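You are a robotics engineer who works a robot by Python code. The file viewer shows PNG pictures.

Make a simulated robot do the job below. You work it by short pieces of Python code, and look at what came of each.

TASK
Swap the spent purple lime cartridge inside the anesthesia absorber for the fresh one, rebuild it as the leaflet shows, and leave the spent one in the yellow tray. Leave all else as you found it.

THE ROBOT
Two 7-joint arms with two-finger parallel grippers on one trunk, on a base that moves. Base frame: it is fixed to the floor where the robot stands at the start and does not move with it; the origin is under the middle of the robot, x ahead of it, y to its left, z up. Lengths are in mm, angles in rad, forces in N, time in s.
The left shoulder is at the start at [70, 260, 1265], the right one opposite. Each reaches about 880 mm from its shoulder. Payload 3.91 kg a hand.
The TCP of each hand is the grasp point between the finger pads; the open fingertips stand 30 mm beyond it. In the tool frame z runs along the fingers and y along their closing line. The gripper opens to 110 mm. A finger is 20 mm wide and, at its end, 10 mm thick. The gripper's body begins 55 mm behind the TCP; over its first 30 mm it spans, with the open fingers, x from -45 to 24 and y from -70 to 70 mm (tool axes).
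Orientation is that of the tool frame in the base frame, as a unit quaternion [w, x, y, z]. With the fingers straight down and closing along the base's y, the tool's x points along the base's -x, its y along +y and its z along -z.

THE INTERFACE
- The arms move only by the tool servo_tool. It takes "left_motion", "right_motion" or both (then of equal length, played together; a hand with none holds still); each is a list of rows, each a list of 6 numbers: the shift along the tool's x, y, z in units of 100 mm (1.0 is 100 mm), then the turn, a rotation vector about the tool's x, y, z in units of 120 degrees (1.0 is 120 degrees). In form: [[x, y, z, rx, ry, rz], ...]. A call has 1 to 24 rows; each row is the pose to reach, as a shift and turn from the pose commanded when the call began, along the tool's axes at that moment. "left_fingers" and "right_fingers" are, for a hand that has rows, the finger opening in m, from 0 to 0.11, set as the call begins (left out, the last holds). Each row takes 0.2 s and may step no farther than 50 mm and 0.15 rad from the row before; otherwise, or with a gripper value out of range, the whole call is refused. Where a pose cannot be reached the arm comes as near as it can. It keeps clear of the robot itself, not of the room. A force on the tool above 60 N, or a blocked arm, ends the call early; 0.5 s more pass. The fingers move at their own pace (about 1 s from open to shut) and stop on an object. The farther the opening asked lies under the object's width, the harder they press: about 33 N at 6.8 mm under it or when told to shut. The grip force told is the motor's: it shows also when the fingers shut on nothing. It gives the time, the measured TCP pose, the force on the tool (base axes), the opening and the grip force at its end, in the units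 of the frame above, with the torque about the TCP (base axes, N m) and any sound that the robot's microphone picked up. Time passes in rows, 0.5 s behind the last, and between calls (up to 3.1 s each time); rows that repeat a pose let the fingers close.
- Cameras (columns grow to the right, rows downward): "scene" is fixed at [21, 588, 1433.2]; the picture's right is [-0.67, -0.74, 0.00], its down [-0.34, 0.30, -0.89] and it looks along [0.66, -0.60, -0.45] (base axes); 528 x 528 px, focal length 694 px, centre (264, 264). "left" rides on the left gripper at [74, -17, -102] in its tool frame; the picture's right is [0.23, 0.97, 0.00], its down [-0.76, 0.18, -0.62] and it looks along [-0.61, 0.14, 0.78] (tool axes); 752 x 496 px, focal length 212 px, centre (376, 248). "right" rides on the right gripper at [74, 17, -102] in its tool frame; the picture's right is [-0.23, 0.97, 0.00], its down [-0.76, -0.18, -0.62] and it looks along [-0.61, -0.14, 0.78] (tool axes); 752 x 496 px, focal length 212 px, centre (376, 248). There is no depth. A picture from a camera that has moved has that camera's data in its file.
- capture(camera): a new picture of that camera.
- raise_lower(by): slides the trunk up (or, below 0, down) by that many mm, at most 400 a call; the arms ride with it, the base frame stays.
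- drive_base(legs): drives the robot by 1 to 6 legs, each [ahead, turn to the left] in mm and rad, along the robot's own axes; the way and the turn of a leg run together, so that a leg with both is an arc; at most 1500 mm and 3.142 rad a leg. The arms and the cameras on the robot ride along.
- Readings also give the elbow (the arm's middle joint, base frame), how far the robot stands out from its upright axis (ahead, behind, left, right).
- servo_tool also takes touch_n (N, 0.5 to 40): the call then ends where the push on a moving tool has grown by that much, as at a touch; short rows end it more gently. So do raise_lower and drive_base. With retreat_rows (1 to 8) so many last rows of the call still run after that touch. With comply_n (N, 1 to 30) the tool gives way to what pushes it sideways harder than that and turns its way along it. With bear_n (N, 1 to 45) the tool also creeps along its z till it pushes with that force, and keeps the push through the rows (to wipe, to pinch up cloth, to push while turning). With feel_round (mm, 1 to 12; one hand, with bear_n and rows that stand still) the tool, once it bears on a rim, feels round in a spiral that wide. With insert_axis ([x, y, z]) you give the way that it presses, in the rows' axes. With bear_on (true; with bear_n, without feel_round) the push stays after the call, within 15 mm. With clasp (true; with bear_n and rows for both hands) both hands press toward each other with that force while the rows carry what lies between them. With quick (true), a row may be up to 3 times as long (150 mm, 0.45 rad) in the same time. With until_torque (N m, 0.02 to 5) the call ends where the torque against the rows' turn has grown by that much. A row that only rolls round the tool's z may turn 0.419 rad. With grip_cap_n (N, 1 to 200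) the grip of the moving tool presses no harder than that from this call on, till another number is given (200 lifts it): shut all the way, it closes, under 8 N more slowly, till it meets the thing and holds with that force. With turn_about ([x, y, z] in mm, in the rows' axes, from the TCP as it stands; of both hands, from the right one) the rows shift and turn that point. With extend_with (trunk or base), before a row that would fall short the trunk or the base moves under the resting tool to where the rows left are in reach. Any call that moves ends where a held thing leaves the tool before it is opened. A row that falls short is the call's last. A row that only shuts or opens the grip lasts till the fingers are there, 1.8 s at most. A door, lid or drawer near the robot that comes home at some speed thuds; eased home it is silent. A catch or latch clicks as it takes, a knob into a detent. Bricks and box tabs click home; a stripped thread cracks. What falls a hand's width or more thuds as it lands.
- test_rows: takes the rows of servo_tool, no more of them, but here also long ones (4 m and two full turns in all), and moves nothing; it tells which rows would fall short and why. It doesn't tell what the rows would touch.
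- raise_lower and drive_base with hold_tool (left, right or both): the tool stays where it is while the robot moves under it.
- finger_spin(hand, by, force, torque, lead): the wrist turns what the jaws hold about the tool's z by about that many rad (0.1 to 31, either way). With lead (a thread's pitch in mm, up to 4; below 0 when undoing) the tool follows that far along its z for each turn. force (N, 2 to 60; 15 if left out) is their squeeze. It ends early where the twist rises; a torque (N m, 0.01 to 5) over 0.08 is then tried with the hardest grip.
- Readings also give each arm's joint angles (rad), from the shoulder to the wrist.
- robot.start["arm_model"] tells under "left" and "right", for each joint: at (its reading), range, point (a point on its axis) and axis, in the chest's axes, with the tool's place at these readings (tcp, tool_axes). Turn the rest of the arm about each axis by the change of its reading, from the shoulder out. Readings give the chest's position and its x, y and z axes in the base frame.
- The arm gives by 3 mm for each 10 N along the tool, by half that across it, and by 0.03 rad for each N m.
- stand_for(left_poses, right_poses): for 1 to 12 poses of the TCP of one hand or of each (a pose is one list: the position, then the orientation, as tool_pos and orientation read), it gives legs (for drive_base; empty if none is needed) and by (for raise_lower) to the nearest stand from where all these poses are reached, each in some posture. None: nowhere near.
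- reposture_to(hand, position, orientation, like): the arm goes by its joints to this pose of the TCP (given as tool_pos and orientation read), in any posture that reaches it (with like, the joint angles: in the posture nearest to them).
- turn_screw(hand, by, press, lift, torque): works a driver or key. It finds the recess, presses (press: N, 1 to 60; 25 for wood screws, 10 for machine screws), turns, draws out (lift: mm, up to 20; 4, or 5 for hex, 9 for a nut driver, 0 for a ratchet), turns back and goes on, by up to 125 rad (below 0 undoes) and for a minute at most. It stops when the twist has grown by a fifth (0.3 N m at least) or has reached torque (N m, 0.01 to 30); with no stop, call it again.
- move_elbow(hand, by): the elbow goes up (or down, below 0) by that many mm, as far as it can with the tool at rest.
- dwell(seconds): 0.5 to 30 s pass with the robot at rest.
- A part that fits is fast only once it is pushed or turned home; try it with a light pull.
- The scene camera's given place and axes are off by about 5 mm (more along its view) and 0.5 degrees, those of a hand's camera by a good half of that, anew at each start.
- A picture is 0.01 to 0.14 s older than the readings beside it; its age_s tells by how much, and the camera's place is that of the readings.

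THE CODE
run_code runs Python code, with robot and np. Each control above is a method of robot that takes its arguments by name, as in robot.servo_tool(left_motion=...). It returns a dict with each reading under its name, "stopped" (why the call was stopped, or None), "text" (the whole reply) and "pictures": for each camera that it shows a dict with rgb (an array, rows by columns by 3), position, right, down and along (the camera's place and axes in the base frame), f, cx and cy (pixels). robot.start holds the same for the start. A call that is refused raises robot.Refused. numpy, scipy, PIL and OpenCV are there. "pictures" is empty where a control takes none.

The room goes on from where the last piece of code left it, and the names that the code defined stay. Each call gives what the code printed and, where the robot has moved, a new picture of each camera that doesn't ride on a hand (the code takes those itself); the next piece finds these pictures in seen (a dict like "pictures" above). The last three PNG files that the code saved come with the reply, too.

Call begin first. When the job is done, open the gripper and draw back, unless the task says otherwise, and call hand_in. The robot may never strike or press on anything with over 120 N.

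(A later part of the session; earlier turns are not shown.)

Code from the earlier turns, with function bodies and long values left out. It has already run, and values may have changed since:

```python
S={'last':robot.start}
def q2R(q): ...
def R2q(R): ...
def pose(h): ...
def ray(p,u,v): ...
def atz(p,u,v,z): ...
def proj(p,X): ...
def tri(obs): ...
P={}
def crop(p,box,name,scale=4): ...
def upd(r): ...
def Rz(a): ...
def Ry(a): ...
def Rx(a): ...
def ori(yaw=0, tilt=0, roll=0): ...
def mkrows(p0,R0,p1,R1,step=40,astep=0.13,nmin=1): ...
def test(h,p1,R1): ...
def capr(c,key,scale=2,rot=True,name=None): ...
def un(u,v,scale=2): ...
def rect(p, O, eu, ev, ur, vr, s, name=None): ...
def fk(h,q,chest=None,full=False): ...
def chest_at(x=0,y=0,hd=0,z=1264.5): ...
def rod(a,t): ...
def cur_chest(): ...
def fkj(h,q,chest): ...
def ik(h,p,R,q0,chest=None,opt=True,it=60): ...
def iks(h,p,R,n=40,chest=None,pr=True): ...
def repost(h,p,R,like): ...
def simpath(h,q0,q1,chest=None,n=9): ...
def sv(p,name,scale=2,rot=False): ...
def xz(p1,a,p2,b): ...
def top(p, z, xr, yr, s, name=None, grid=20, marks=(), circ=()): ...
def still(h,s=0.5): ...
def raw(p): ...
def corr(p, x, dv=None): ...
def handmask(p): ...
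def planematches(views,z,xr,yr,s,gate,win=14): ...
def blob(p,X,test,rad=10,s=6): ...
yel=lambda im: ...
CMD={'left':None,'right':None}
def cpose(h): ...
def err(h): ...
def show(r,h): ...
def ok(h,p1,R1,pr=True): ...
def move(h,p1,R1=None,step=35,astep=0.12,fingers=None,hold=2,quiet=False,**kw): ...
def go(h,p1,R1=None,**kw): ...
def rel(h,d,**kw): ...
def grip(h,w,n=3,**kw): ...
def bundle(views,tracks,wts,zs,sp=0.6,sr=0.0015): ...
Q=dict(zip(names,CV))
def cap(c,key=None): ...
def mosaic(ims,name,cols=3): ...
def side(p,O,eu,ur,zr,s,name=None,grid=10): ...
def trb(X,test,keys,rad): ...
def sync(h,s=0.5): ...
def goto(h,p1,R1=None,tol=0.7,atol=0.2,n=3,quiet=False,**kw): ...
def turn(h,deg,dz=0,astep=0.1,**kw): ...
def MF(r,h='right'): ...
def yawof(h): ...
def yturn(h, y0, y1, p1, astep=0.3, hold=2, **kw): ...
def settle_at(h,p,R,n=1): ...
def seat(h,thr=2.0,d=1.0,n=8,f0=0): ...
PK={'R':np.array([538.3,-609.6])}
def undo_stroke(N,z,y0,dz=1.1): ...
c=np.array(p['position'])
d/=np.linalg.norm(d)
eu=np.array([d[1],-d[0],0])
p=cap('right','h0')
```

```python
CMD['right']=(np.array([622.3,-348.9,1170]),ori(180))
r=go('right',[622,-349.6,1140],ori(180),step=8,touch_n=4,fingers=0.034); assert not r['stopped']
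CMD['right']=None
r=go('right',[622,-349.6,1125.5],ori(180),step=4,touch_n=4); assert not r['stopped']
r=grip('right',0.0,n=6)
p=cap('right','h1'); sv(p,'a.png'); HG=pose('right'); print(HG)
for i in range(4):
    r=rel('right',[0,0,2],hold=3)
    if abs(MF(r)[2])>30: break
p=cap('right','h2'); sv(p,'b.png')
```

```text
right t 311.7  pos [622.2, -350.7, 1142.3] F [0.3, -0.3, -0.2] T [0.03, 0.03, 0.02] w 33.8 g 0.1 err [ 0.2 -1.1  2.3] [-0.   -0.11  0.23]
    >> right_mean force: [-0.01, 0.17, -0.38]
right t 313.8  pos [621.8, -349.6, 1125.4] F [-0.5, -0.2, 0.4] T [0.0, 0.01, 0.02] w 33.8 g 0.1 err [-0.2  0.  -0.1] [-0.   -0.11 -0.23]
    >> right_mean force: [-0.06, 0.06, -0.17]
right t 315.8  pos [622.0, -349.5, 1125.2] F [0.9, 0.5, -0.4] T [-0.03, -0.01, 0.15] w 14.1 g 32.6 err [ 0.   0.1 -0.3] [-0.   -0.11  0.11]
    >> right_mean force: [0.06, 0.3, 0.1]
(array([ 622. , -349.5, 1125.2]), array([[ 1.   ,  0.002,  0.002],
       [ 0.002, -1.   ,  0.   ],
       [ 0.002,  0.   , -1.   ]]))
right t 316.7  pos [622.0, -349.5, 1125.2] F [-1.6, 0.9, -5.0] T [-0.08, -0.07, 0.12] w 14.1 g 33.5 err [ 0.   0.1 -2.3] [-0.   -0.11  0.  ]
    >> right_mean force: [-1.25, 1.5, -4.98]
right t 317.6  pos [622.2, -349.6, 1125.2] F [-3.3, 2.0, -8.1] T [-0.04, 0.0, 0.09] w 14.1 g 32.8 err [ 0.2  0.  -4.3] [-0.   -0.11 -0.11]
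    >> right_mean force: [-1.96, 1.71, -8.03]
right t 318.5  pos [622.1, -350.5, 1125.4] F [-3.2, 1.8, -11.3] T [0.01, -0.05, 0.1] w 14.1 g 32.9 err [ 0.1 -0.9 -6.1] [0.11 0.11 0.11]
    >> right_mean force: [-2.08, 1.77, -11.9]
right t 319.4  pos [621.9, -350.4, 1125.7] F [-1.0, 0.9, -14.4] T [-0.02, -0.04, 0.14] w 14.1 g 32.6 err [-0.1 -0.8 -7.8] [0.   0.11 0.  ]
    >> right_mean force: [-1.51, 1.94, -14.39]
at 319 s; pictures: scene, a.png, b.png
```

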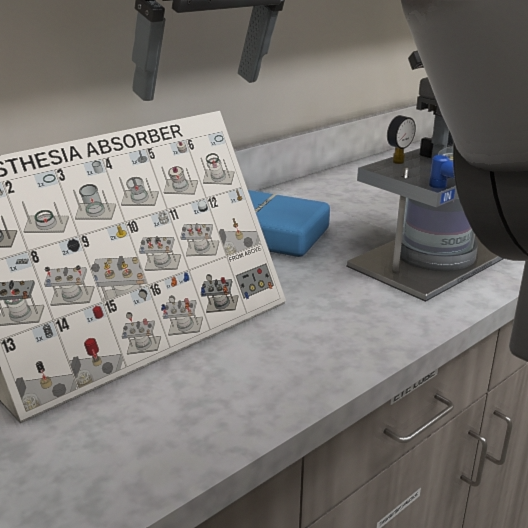

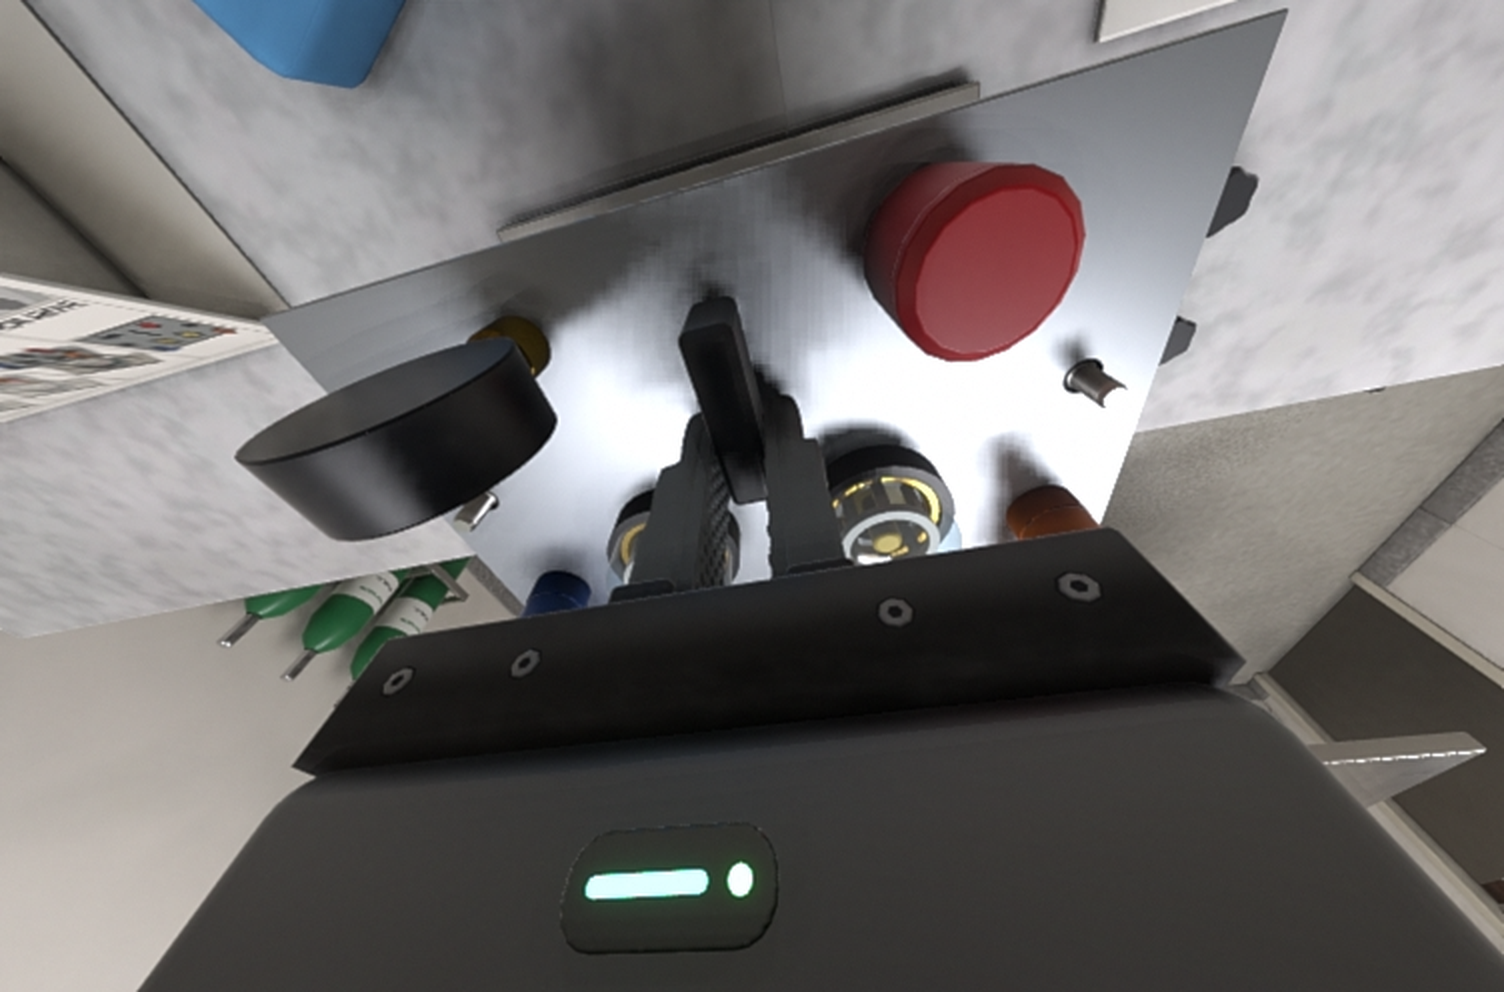

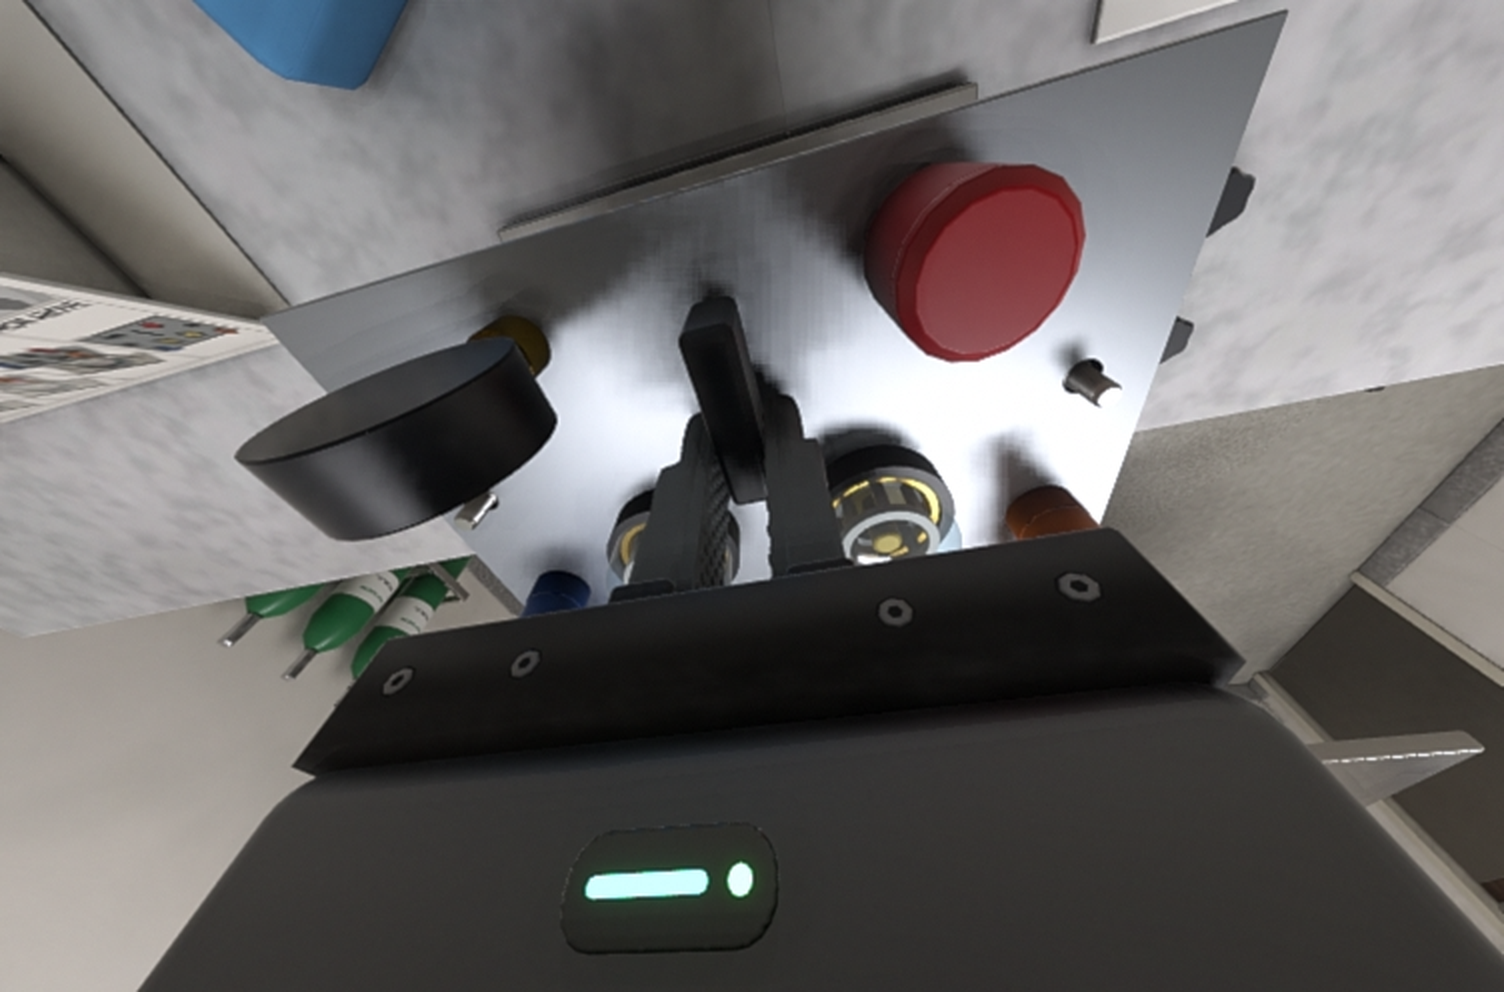

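```python
for i in range(5):
    r=rel('right',[0,0,2.5],hold=3)
    if abs(MF(r)[2])>28: break
p=cap('right','h2'); sv(p,'b.png')
```

```text
right t 320.3  pos [622.0, -351.0, 1127.9] F [-1.0, 0.7, -14.4] T [-0.14, -0.01, 0.16] w 14.1 g 32.8 err [ 0.  -1.4 -8.1] [ 0.   -0.    0.11]
    >> right_mean force: [-1.6, 1.45, -13.96]
right t 321.2  pos [621.8, -350.5, 1131.8] F [-2.1, 1.8, -14.4] T [-0.1, -0.04, 0.18] w 14.1 g 32.9 err [-0.2 -0.9 -6.7] [0.   0.11 0.11]
    >> right_mean force: [-2.22, 1.21, -14.32]
right t 322.1  pos [622.4, -350.5, 1133.8] F [-2.0, -0.1, -15.4] T [-0.06, -0.06, 0.2] w 14.1 g 32.9 err [ 0.4 -0.9 -7.2] [0.   0.11 0.11]
    >> right_mean force: [-2.34, 0.96, -14.85]
right t 323.0  pos [623.1, -350.2, 1136.1] F [-2.9, 1.3, -14.0] T [-0.12, 0.02, 0.14] w 14.1 g 32.8 err [ 1.1 -0.6 -7.4] [0.   0.11 0.11]
    >> right_mean force: [-2.85, 1.19, -14.1]
right t 323.9  pos [621.7, -349.6, 1139.4] F [-1.3, 1.4, -13.9] T [-0.07, -0.01, 0.22] w 14.1 g 33.0 err [-0.3  0.  -6.6] [0.   0.11 0.11]
    >> right_mean force: [-2.3, 1.73, -15.07]
at 324 s; pictures: scene, b.png
```

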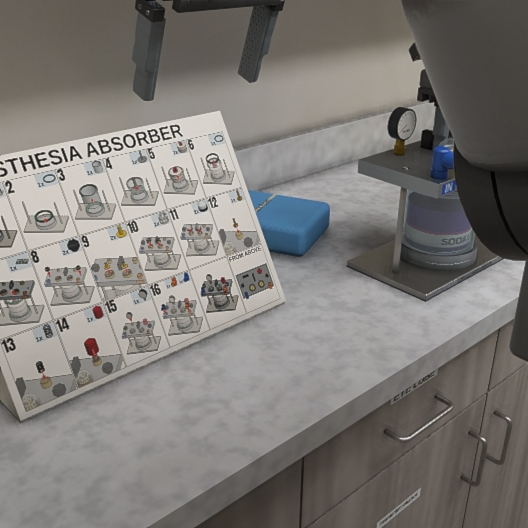

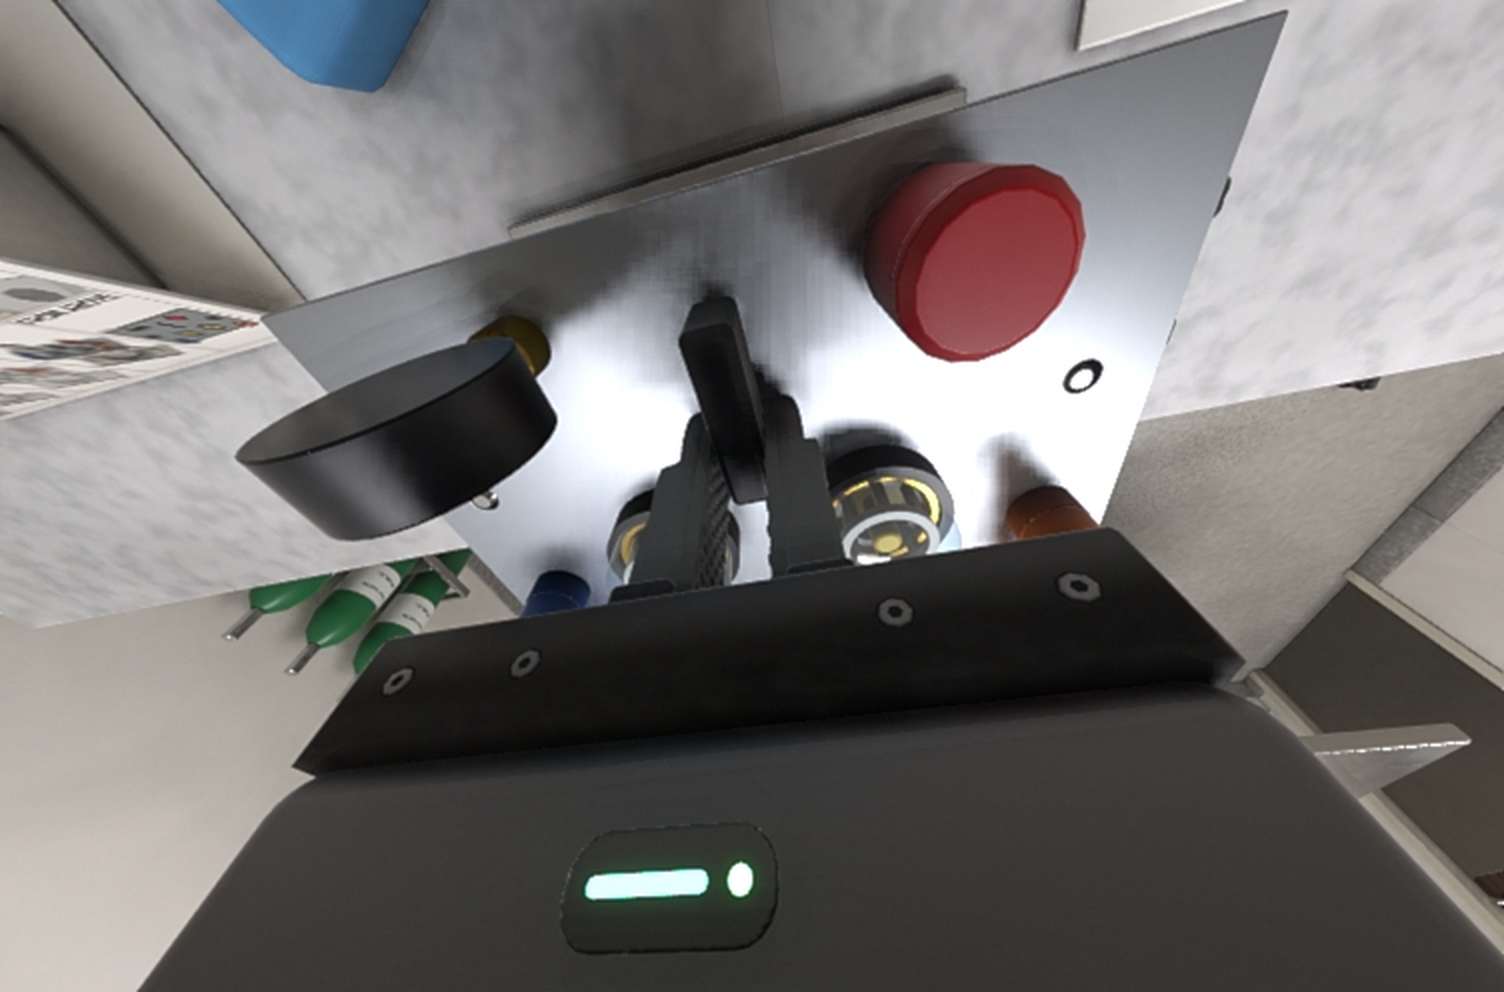

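```python
for i in range(5):
    r=rel('right',[-0.1,0,5],hold=3,step=3)
    if abs(MF(r)[2])>24: break
p=cap('right','h3'); sv(p,'b.png'); print(pose('right'))
```

```text
right t 325.0  pos [623.3, -351.7, 1145.4] F [-1.8, -1.1, -12.3] T [0.02, -0.08, 0.17] w 14.1 g 32.8 err [ 1.4 -2.1 -5.6] [ 0.23 -0.11  0.  ]
    >> right_mean force: [-1.12, 0.21, -12.44]
right t 326.7  pos [623.6, -350.7, 1153.3] F [-0.4, 0.2, -12.3] T [-0.03, -0.1, -0.03] w 14.1 g 33.2 err [ 1.8 -1.1 -2.7] [ 0.23 -0.11 -0.23]
    >> right_mean force: [-0.41, 0.22, -12.45]
right t 328.1  pos [622.2, -350.7, 1158.1] F [0.0, -0.1, -12.1] T [-0.01, -0.08, -0.02] w 14.1 g 32.6 err [ 0.5 -1.1 -2.9] [ 0.23 -0.11 -0.23]
    >> right_mean force: [-0.04, -0.27, -12.61]
right t 329.1  pos [621.6, -349.9, 1163.9] F [-0.2, 0.8, -11.9] T [-0.04, -0.1, -0.03] w 14.1 g 32.8 err [ 0.  -0.3 -2.1] [ 0.23 -0.11 -0.23]
    >> right_mean force: [-0.07, 0.06, -12.82]
right t 330.2  pos [622.7, -350.6, 1169.5] F [-0.9, 0.5, -12.6] T [-0.01, -0.08, 0.02] w 14.1 g 33.0 err [ 1.2 -1.  -1.5] [ 0.23 -0.23 -0.23]
    >> right_mean force: [0.06, 0.02, -12.48]
(array([ 622.7, -350.6, 1169.5]), array([[ 1.   , -0.004,  0.004],
       [-0.004, -1.   ,  0.004],
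       [ 0.004, -0.004, -1.   ]]))
at 330 s; pictures: scene, b.png
```

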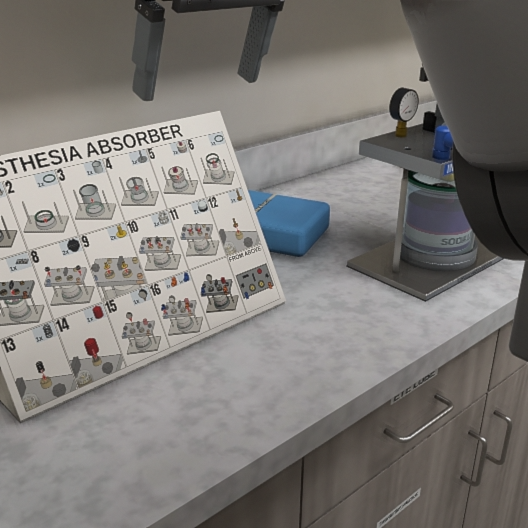

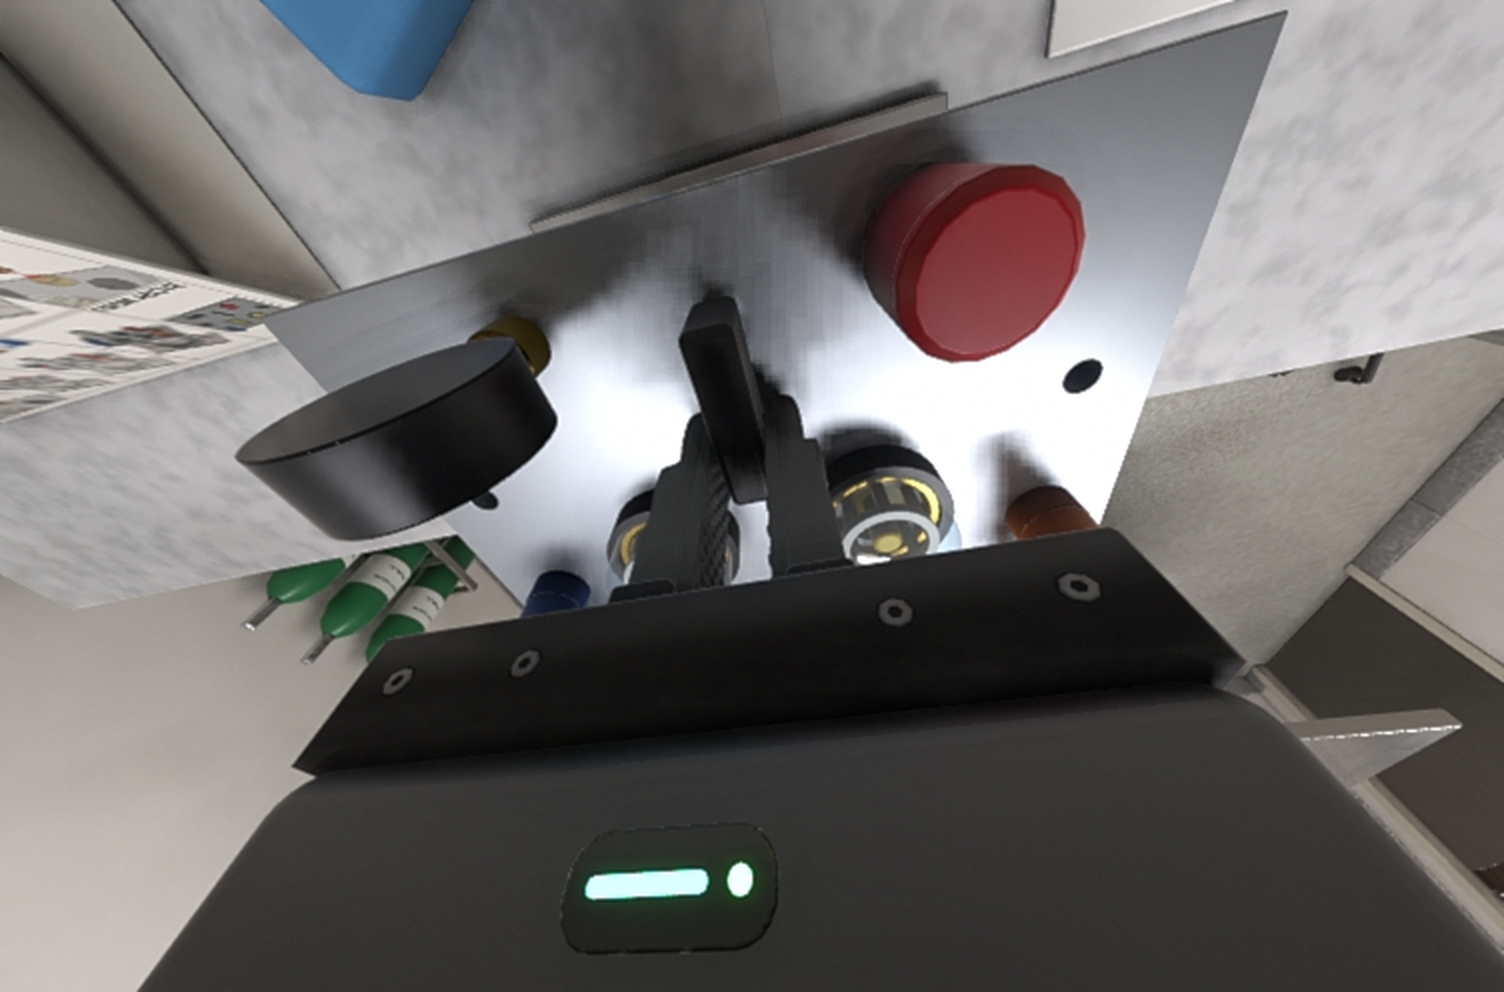

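```python
P['s_h3']=seen['scene']
r=rel('right',[0,0,25],step=8)
r=go('right',[575,-40,1195],ori(180),step=16)
r=go('right',[575,-40,1000],ori(180),step=16)
r=goto('right',[575,-40,985],ori(180),n=2,step=8)
p=cap('right','h4'); sv(p,'b.png')
```

```text
right t 331.5  pos [622.7, -350.1, 1194.1] F [0.0, 0.2, -12.7] T [0.0, -0.07, -0.03] w 14.1 g 32.2 err [ 1.2 -0.5 -1.9] [ 0.23 -0.23 -0.23]
    >> right_mean force: [-0.27, -0.06, -12.6]
right t 336.2  pos [575.8, -42.2, 1196.4] F [-0.1, -0.1, -12.5] T [0.01, -0.11, 0.02] w 14.1 g 33.0 err [ 0.8 -2.2  1.4] [0.34 0.11 0.11]
    >> right_mean force: [0.15, -0.07, -12.94]
right t 339.6  pos [575.2, -39.4, 999.2] F [-0.5, -0.1, -12.2] T [0.0, -0.1, -0.01] w 14.1 g 33.0 err [ 0.2  0.6 -0.8] [0.34 0.11 0.11]
    >> right_mean force: [0.2, -0.22, -13.12]
right t 343.0  pos [576.0, -38.9, 985.1] F [0.3, 0.2, -13.2] T [0.03, -0.11, 0.0] w 14.1 g 32.9 err [1.  1.1 0.1] [-0.   -0.11 -0.23]
    >> right_mean force: [-0.03, -0.05, -12.8]
at 343 s; pictures: scene, b.png
```

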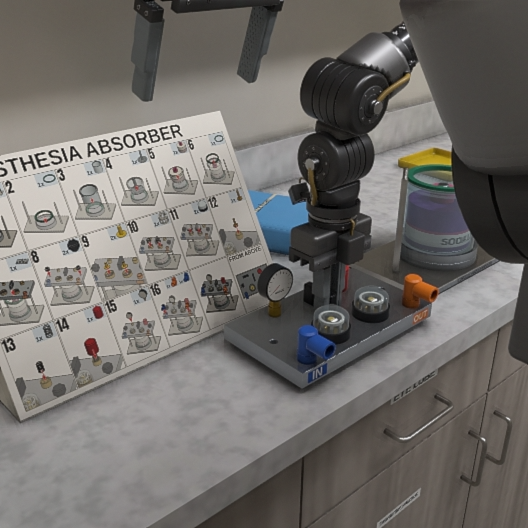

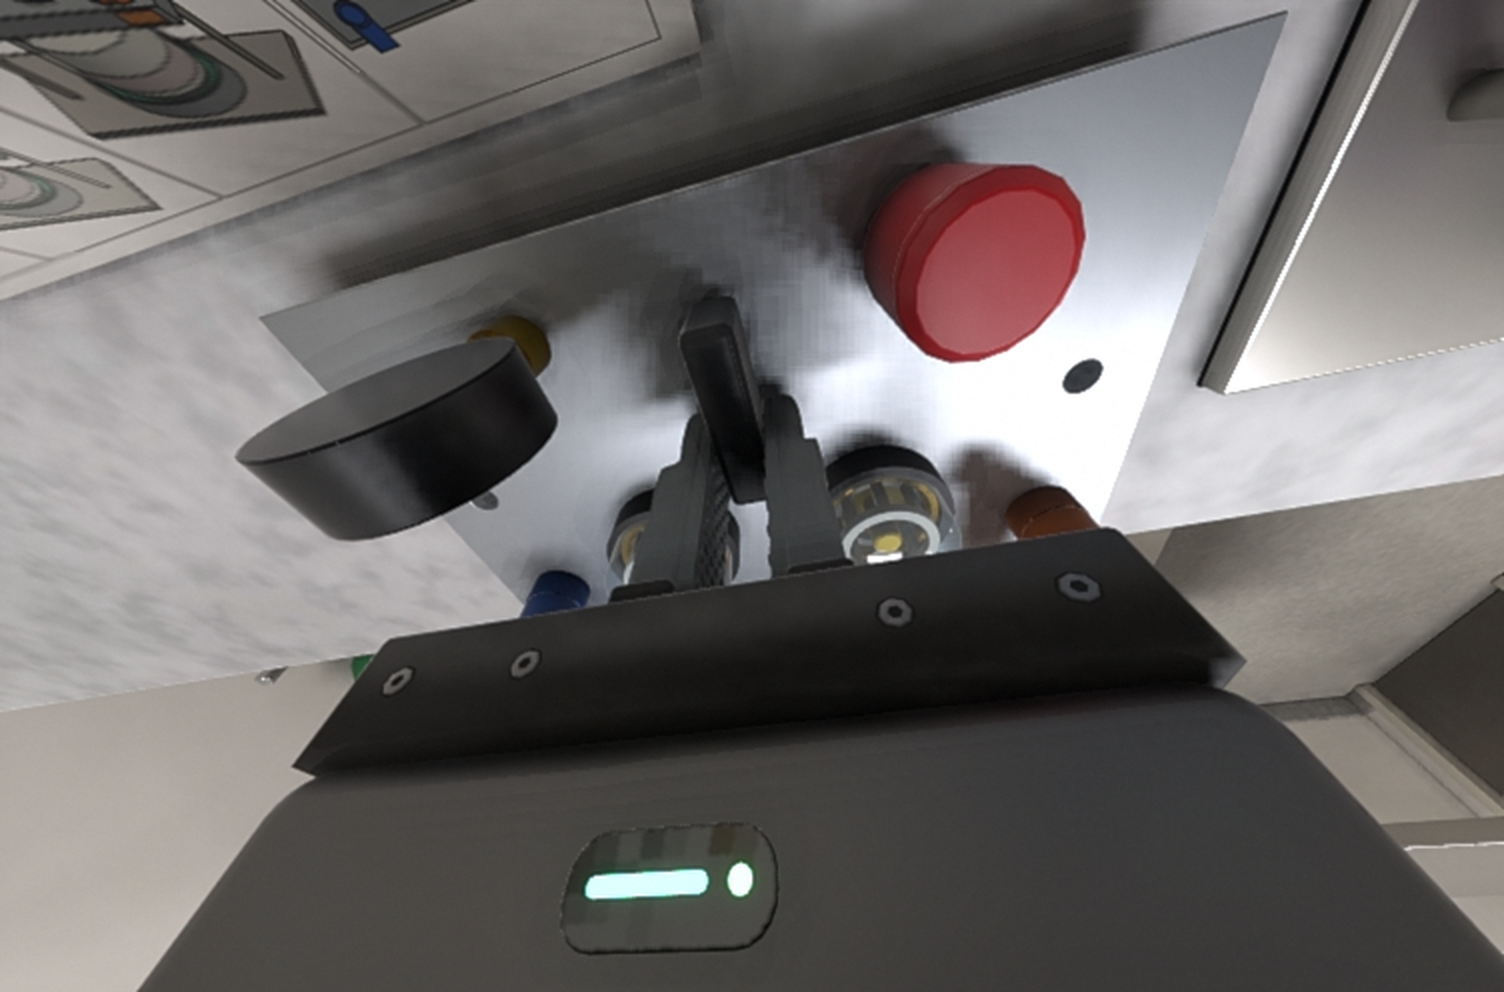

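```python
r=move('right',[575,-40,965],ori(180),step=1.2,touch_n=5)
for i in range(8):
    r=rel('right',[0,0,-1.2],hold=3)
    if MF(r)[2]>-1.0: break
HP=pose('right'); print(HP)
if MF(r)[2]>-1.0:
    p=cap('right','h5')
    r=grip('right',0.034,n=4)
    p=cap('right','h6'); sv(p,'a.png')
    r=rel('right',[0,0,60],step=10)
    r=rel('right',[0,0,170])
```

```text
right t 345.8 STOP: stopped in row 11 (right hand): the force on the tool changed by as much as was asked; the commanded pose now  pos [574.7, -38.7, 974.4] F [-0.3, 1.0, -10.8] T [-0.38, 0.08, 0.06] w 14.1 g 32.8 
right t 347.2  pos [575.1, -39.0, 974.3] F [-0.1, -0.6, -8.4] T [-0.02, -0.03, 0.03] w 14.1 g 32.9 err [ 0.1 -0.2  1.1] [0. 0. 0.]
    >> right_mean force: [0.46, -0.71, -8.47]
right t 348.1  pos [575.1, -39.0, 974.3] F [0.8, 1.0, -5.2] T [0.05, -0.01, 0.01] w 14.1 g 33.0 err [ 0.1 -0.2  2.3] [0. 0. 0.]
    >> right_mean force: [0.36, 0.97, -5.56]
right t 349.0  pos [575.1, -39.0, 974.3] F [2.3, 0.5, -3.2] T [-0.02, -0.02, 0.04] w 14.1 g 33.2 err [ 0.1 -0.2  3.5] [0. 0. 0.]
    >> right_mean force: [2.38, 0.39, -2.57]
right t 349.9  pos [575.1, -39.0, 974.3] F [0.8, 1.3, 1.9] T [0.03, 0.02, 0.02] w 14.1 g 33.4 err [ 0.1 -0.2  4.7] [0. 0. 0.]
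    >> right_mean force: [1.67, 1.05, 2.33]
(array([575.1, -39. , 974.3]), array([[ 1.   , -0.002,  0.   ],
       [-0.002, -1.   ,  0.002],
       [-0.   , -0.002, -1.   ]]))
right t 353.0  pos [576.1, -40.5, 973.7] F [1.0, 1.6, -0.2] T [0.0, -0.01, 0.0] w 33.8 g 0.1 err [ 1.1 -1.7  4.1] [-0.11  0.   -0.11]
    >> right_mean force: [0.1, 0.09, -1.03]
right t 354.9  pos [574.9, -41.4, 1029.9] F [0.8, 0.4, -0.4] T [-0.02, 0.0, 0.02] w 33.8 g 0.1 err [-0.1 -2.6  0.3] [-0.   -0.11 -0.11]
    >> right_mean force: [0.08, -0.13, 0.22]
right t 356.6  pos [574.2, -39.3, 1199.5] F [0.4, 0.2, 0.5] T [0.03, -0.02, 0.03] w 33.8 g 0.0 err [-0.8 -0.5 -0.1] [-0.    0.   -0.11]
    >> right_mean force: [-0.02, -0.15, 0.46]
at 357 s; pictures: scene, a.png
```

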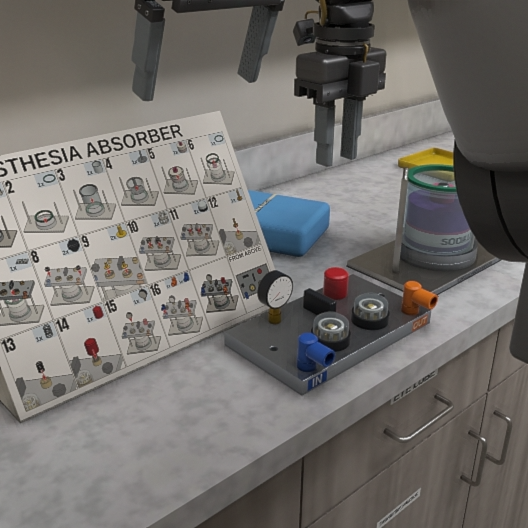

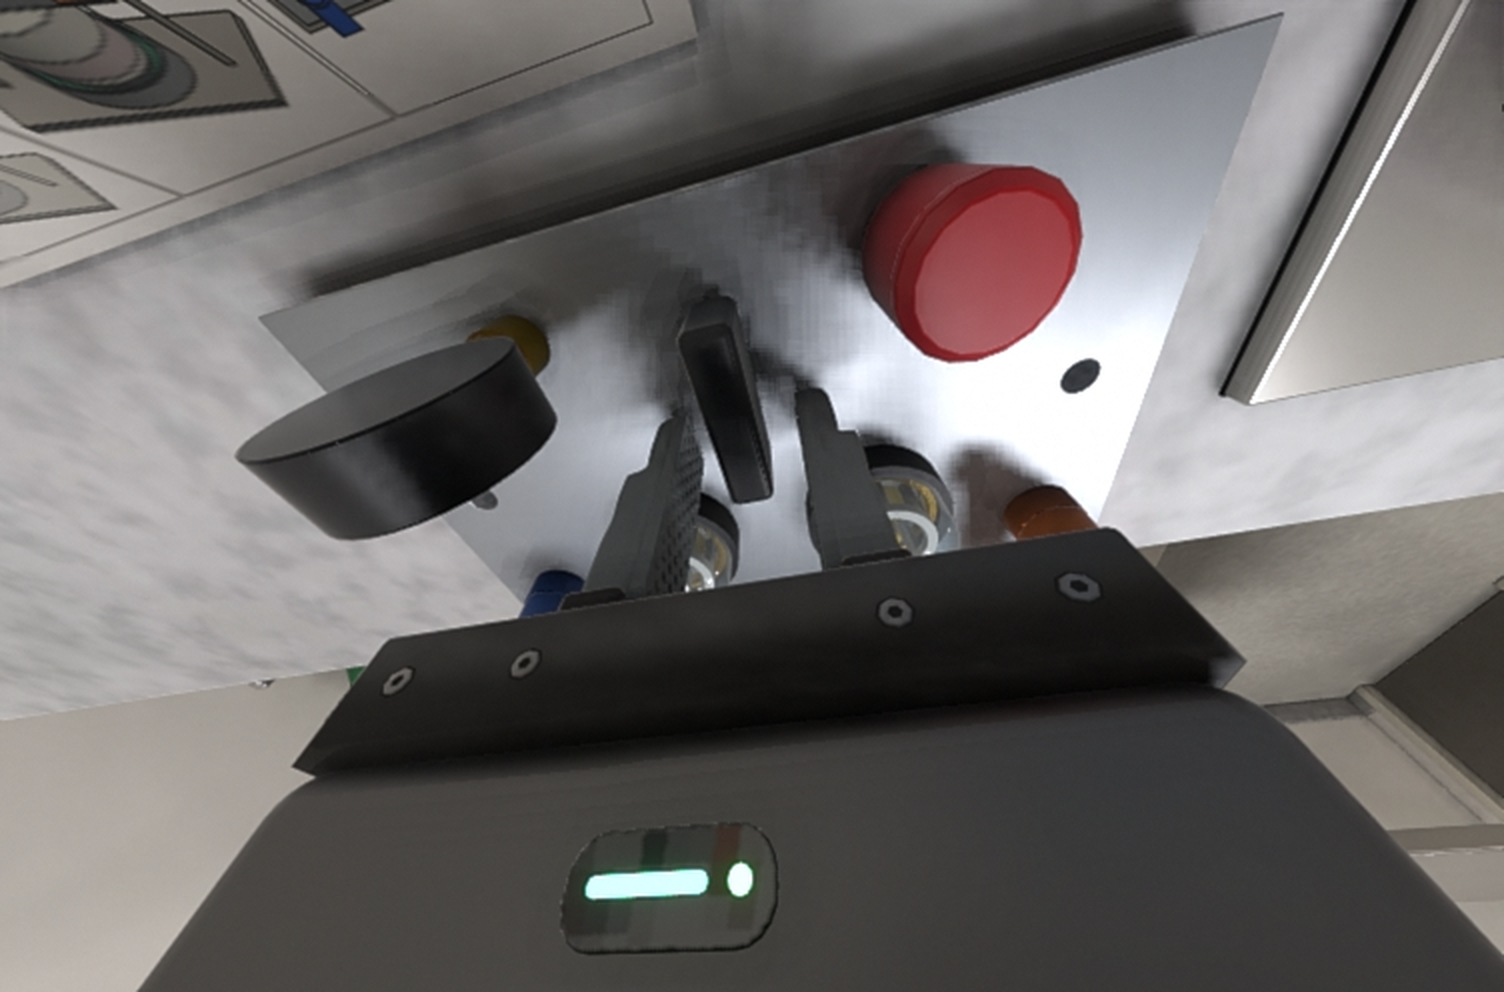

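```python
r=go('right',[545,-333,1200],ori(180),fingers=0.11)
r=go('right',[545,-333,1160],ori(180)); still('right',1)
p=cap('right','g0'); sv(p,'a.png'); print(p['position'])
C0=np.array([614.1,-349.7])
top(p,1072,(534,694),(-470,-230),5.5,'b.png',grid=20,circ=[(*C0,61),(*C0,53)]);
r=go('right',[560,-350,1180],ori(180,0,0)@np.eye(3)) if False else None
```

```text
right t 359.1  pos [546.1, -332.7, 1199.0] F [-0.2, -0.8, -0.3] T [-0.01, 0.01, -0.02] w 110.3 g 0.0 err [ 1.1  0.3 -1. ] [-0.   -0.11 -0.23]
    >> right_mean force: [-0.18, -0.62, -0.2]
right t 360.2  pos [545.0, -334.2, 1161.5] F [-0.9, 0.0, -0.2] T [0.03, 0.0, 0.0] w 110.3 g 0.1 err [ 0.  -1.2  1.5] [ 0.11 -0.11 -0.23]
    >> right_mean force: [0.18, 0.02, 0.03]
[ 615.425 -351.986 1258.929]
at 361 s; pictures: scene, a.png, b.png
```

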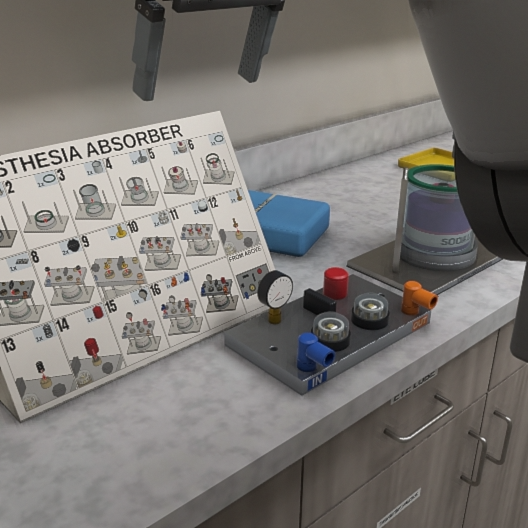

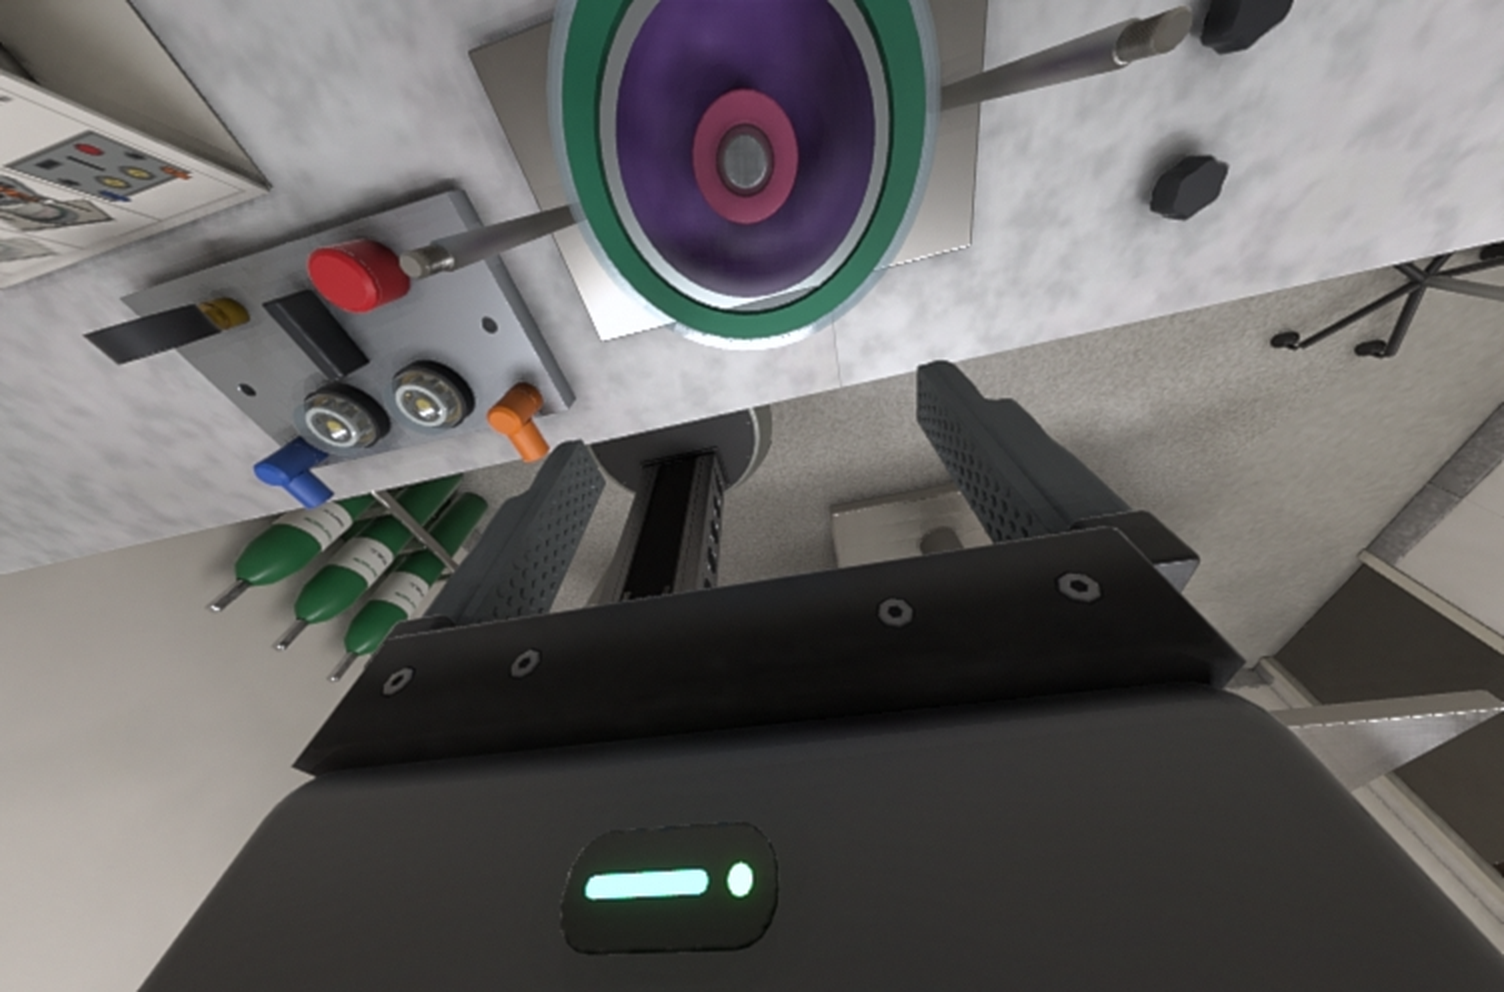

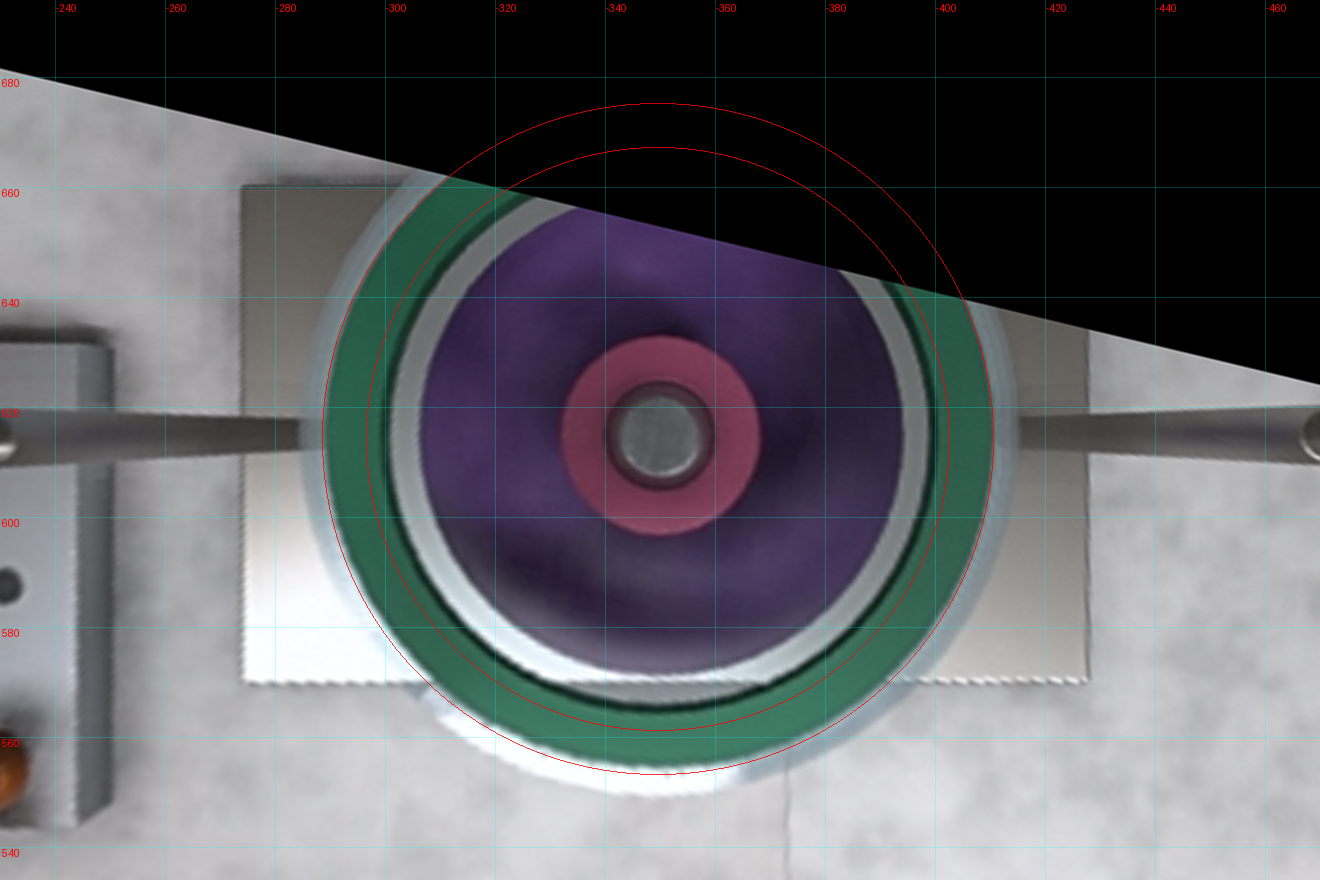

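```python
C0=np.array([614.4,-349.8])
r=go('right',[600,-345,1160],ori(90),fingers=0.066)
r=go('right',[*C0,1160],ori(0))
r=goto('right',[*C0,1120],ori(0),n=2)
r=go('right',[*C0,1092.5],ori(0),step=5,touch_n=4); assert not r['stopped']
r=goto('right',[*C0,1092.5],ori(0),n=2)
p=cap('right','g1'); sv(p,'a.png',rot=True)
for w in (0.074,0.078,0.082,0.086):
    r=grip('right',w,n=4)
    if abs(r['right_grasp_force'])>10: break
p=cap('right','g2'); sv(p,'b.png',rot=True)
```

```text
right t 364.5  pos [602.0, -345.6, 1161.3] F [0.2, 0.0, 1.3] T [0.03, 0.02, 0.05] w 65.6 g 0.0 err [ 2.  -0.6  1.3] [-0.16  0.   -0.08]
    >> right_mean force: [0.32, 0.28, -0.13]
right t 367.9  pos [615.9, -350.6, 1160.1] F [0.3, -0.5, 1.5] T [0.0, -0.02, 0.01] w 65.6 g 0.1 err [ 1.5 -0.8  0.1] [-0.23  0.   -0.11]
    >> right_mean force: [-0.09, -0.07, 0.09]
right t 371.0  pos [614.8, -351.5, 1119.8] F [-0.5, 0.1, 0.8] T [-0.02, 0.02, 0.01] w 65.6 g 0.0 err [ 0.4 -1.7 -0.2] [ 0.23 -0.11  0.  ]
    >> right_mean force: [0.07, 0.04, 0.36]
right t 372.8  pos [614.6, -351.4, 1091.5] F [-0.7, -0.1, -0.2] T [0.0, 0.01, 0.01] w 65.6 g 0.1 err [ 0.2 -1.6 -1. ] [ 0.23 -0.11  0.  ]
    >> right_mean force: [0.04, 0.36, 0.11]
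right t 375.7  pos [614.2, -348.1, 1092.4] F [0.4, -1.1, 0.7] T [0.02, 0.01, 0.0] w 65.6 g 0.1 err [-0.2  1.7 -0.1] [-0.23  0.23  0.  ]
    >> right_mean force: [0.3, 0.01, 0.08]
right t 377.1  pos [615.0, -348.5, 1093.7] F [0.8, -0.4, 0.1] T [0.02, 0.02, 0.0] w 73.8 g 0.0 err [0.6 1.3 1.2] [-0.23  0.23  0.  ]
    >> right_mean force: [0.03, -0.15, 0.25]
right t 378.5  pos [615.1, -348.5, 1093.5] F [1.0, 0.1, -0.6] T [-0.02, 0.0, 0.01] w 77.7 g 0.0 err [0.7 1.3 1. ] [-0.23  0.23  0.  ]
    >> right_mean force: [0.26, 0.18, -0.07]
right t 379.9  pos [615.2, -348.6, 1093.5] F [-0.2, 0.2, 0.0] T [-0.04, 0.02, 0.02] w 80.5 g 0.0 err [0.8 1.2 1. ] [-0.23  0.23  0.  ]
    >> right_mean force: [-0.1, 0.3, 0.3]
right t 385.9  pos [615.3, -348.6, 1093.5] F [-0.9, 0.2, 0.4] T [-0.01, -0.02, 0.05] w 81.4 g 0.1 err [0.9 1.2 1. ] [-0.23  0.23  0.  ]
    >> right_mean force: [-0.01, 0.12, 0.45]
at 386 s; pictures: scene, a.png, b.png
```

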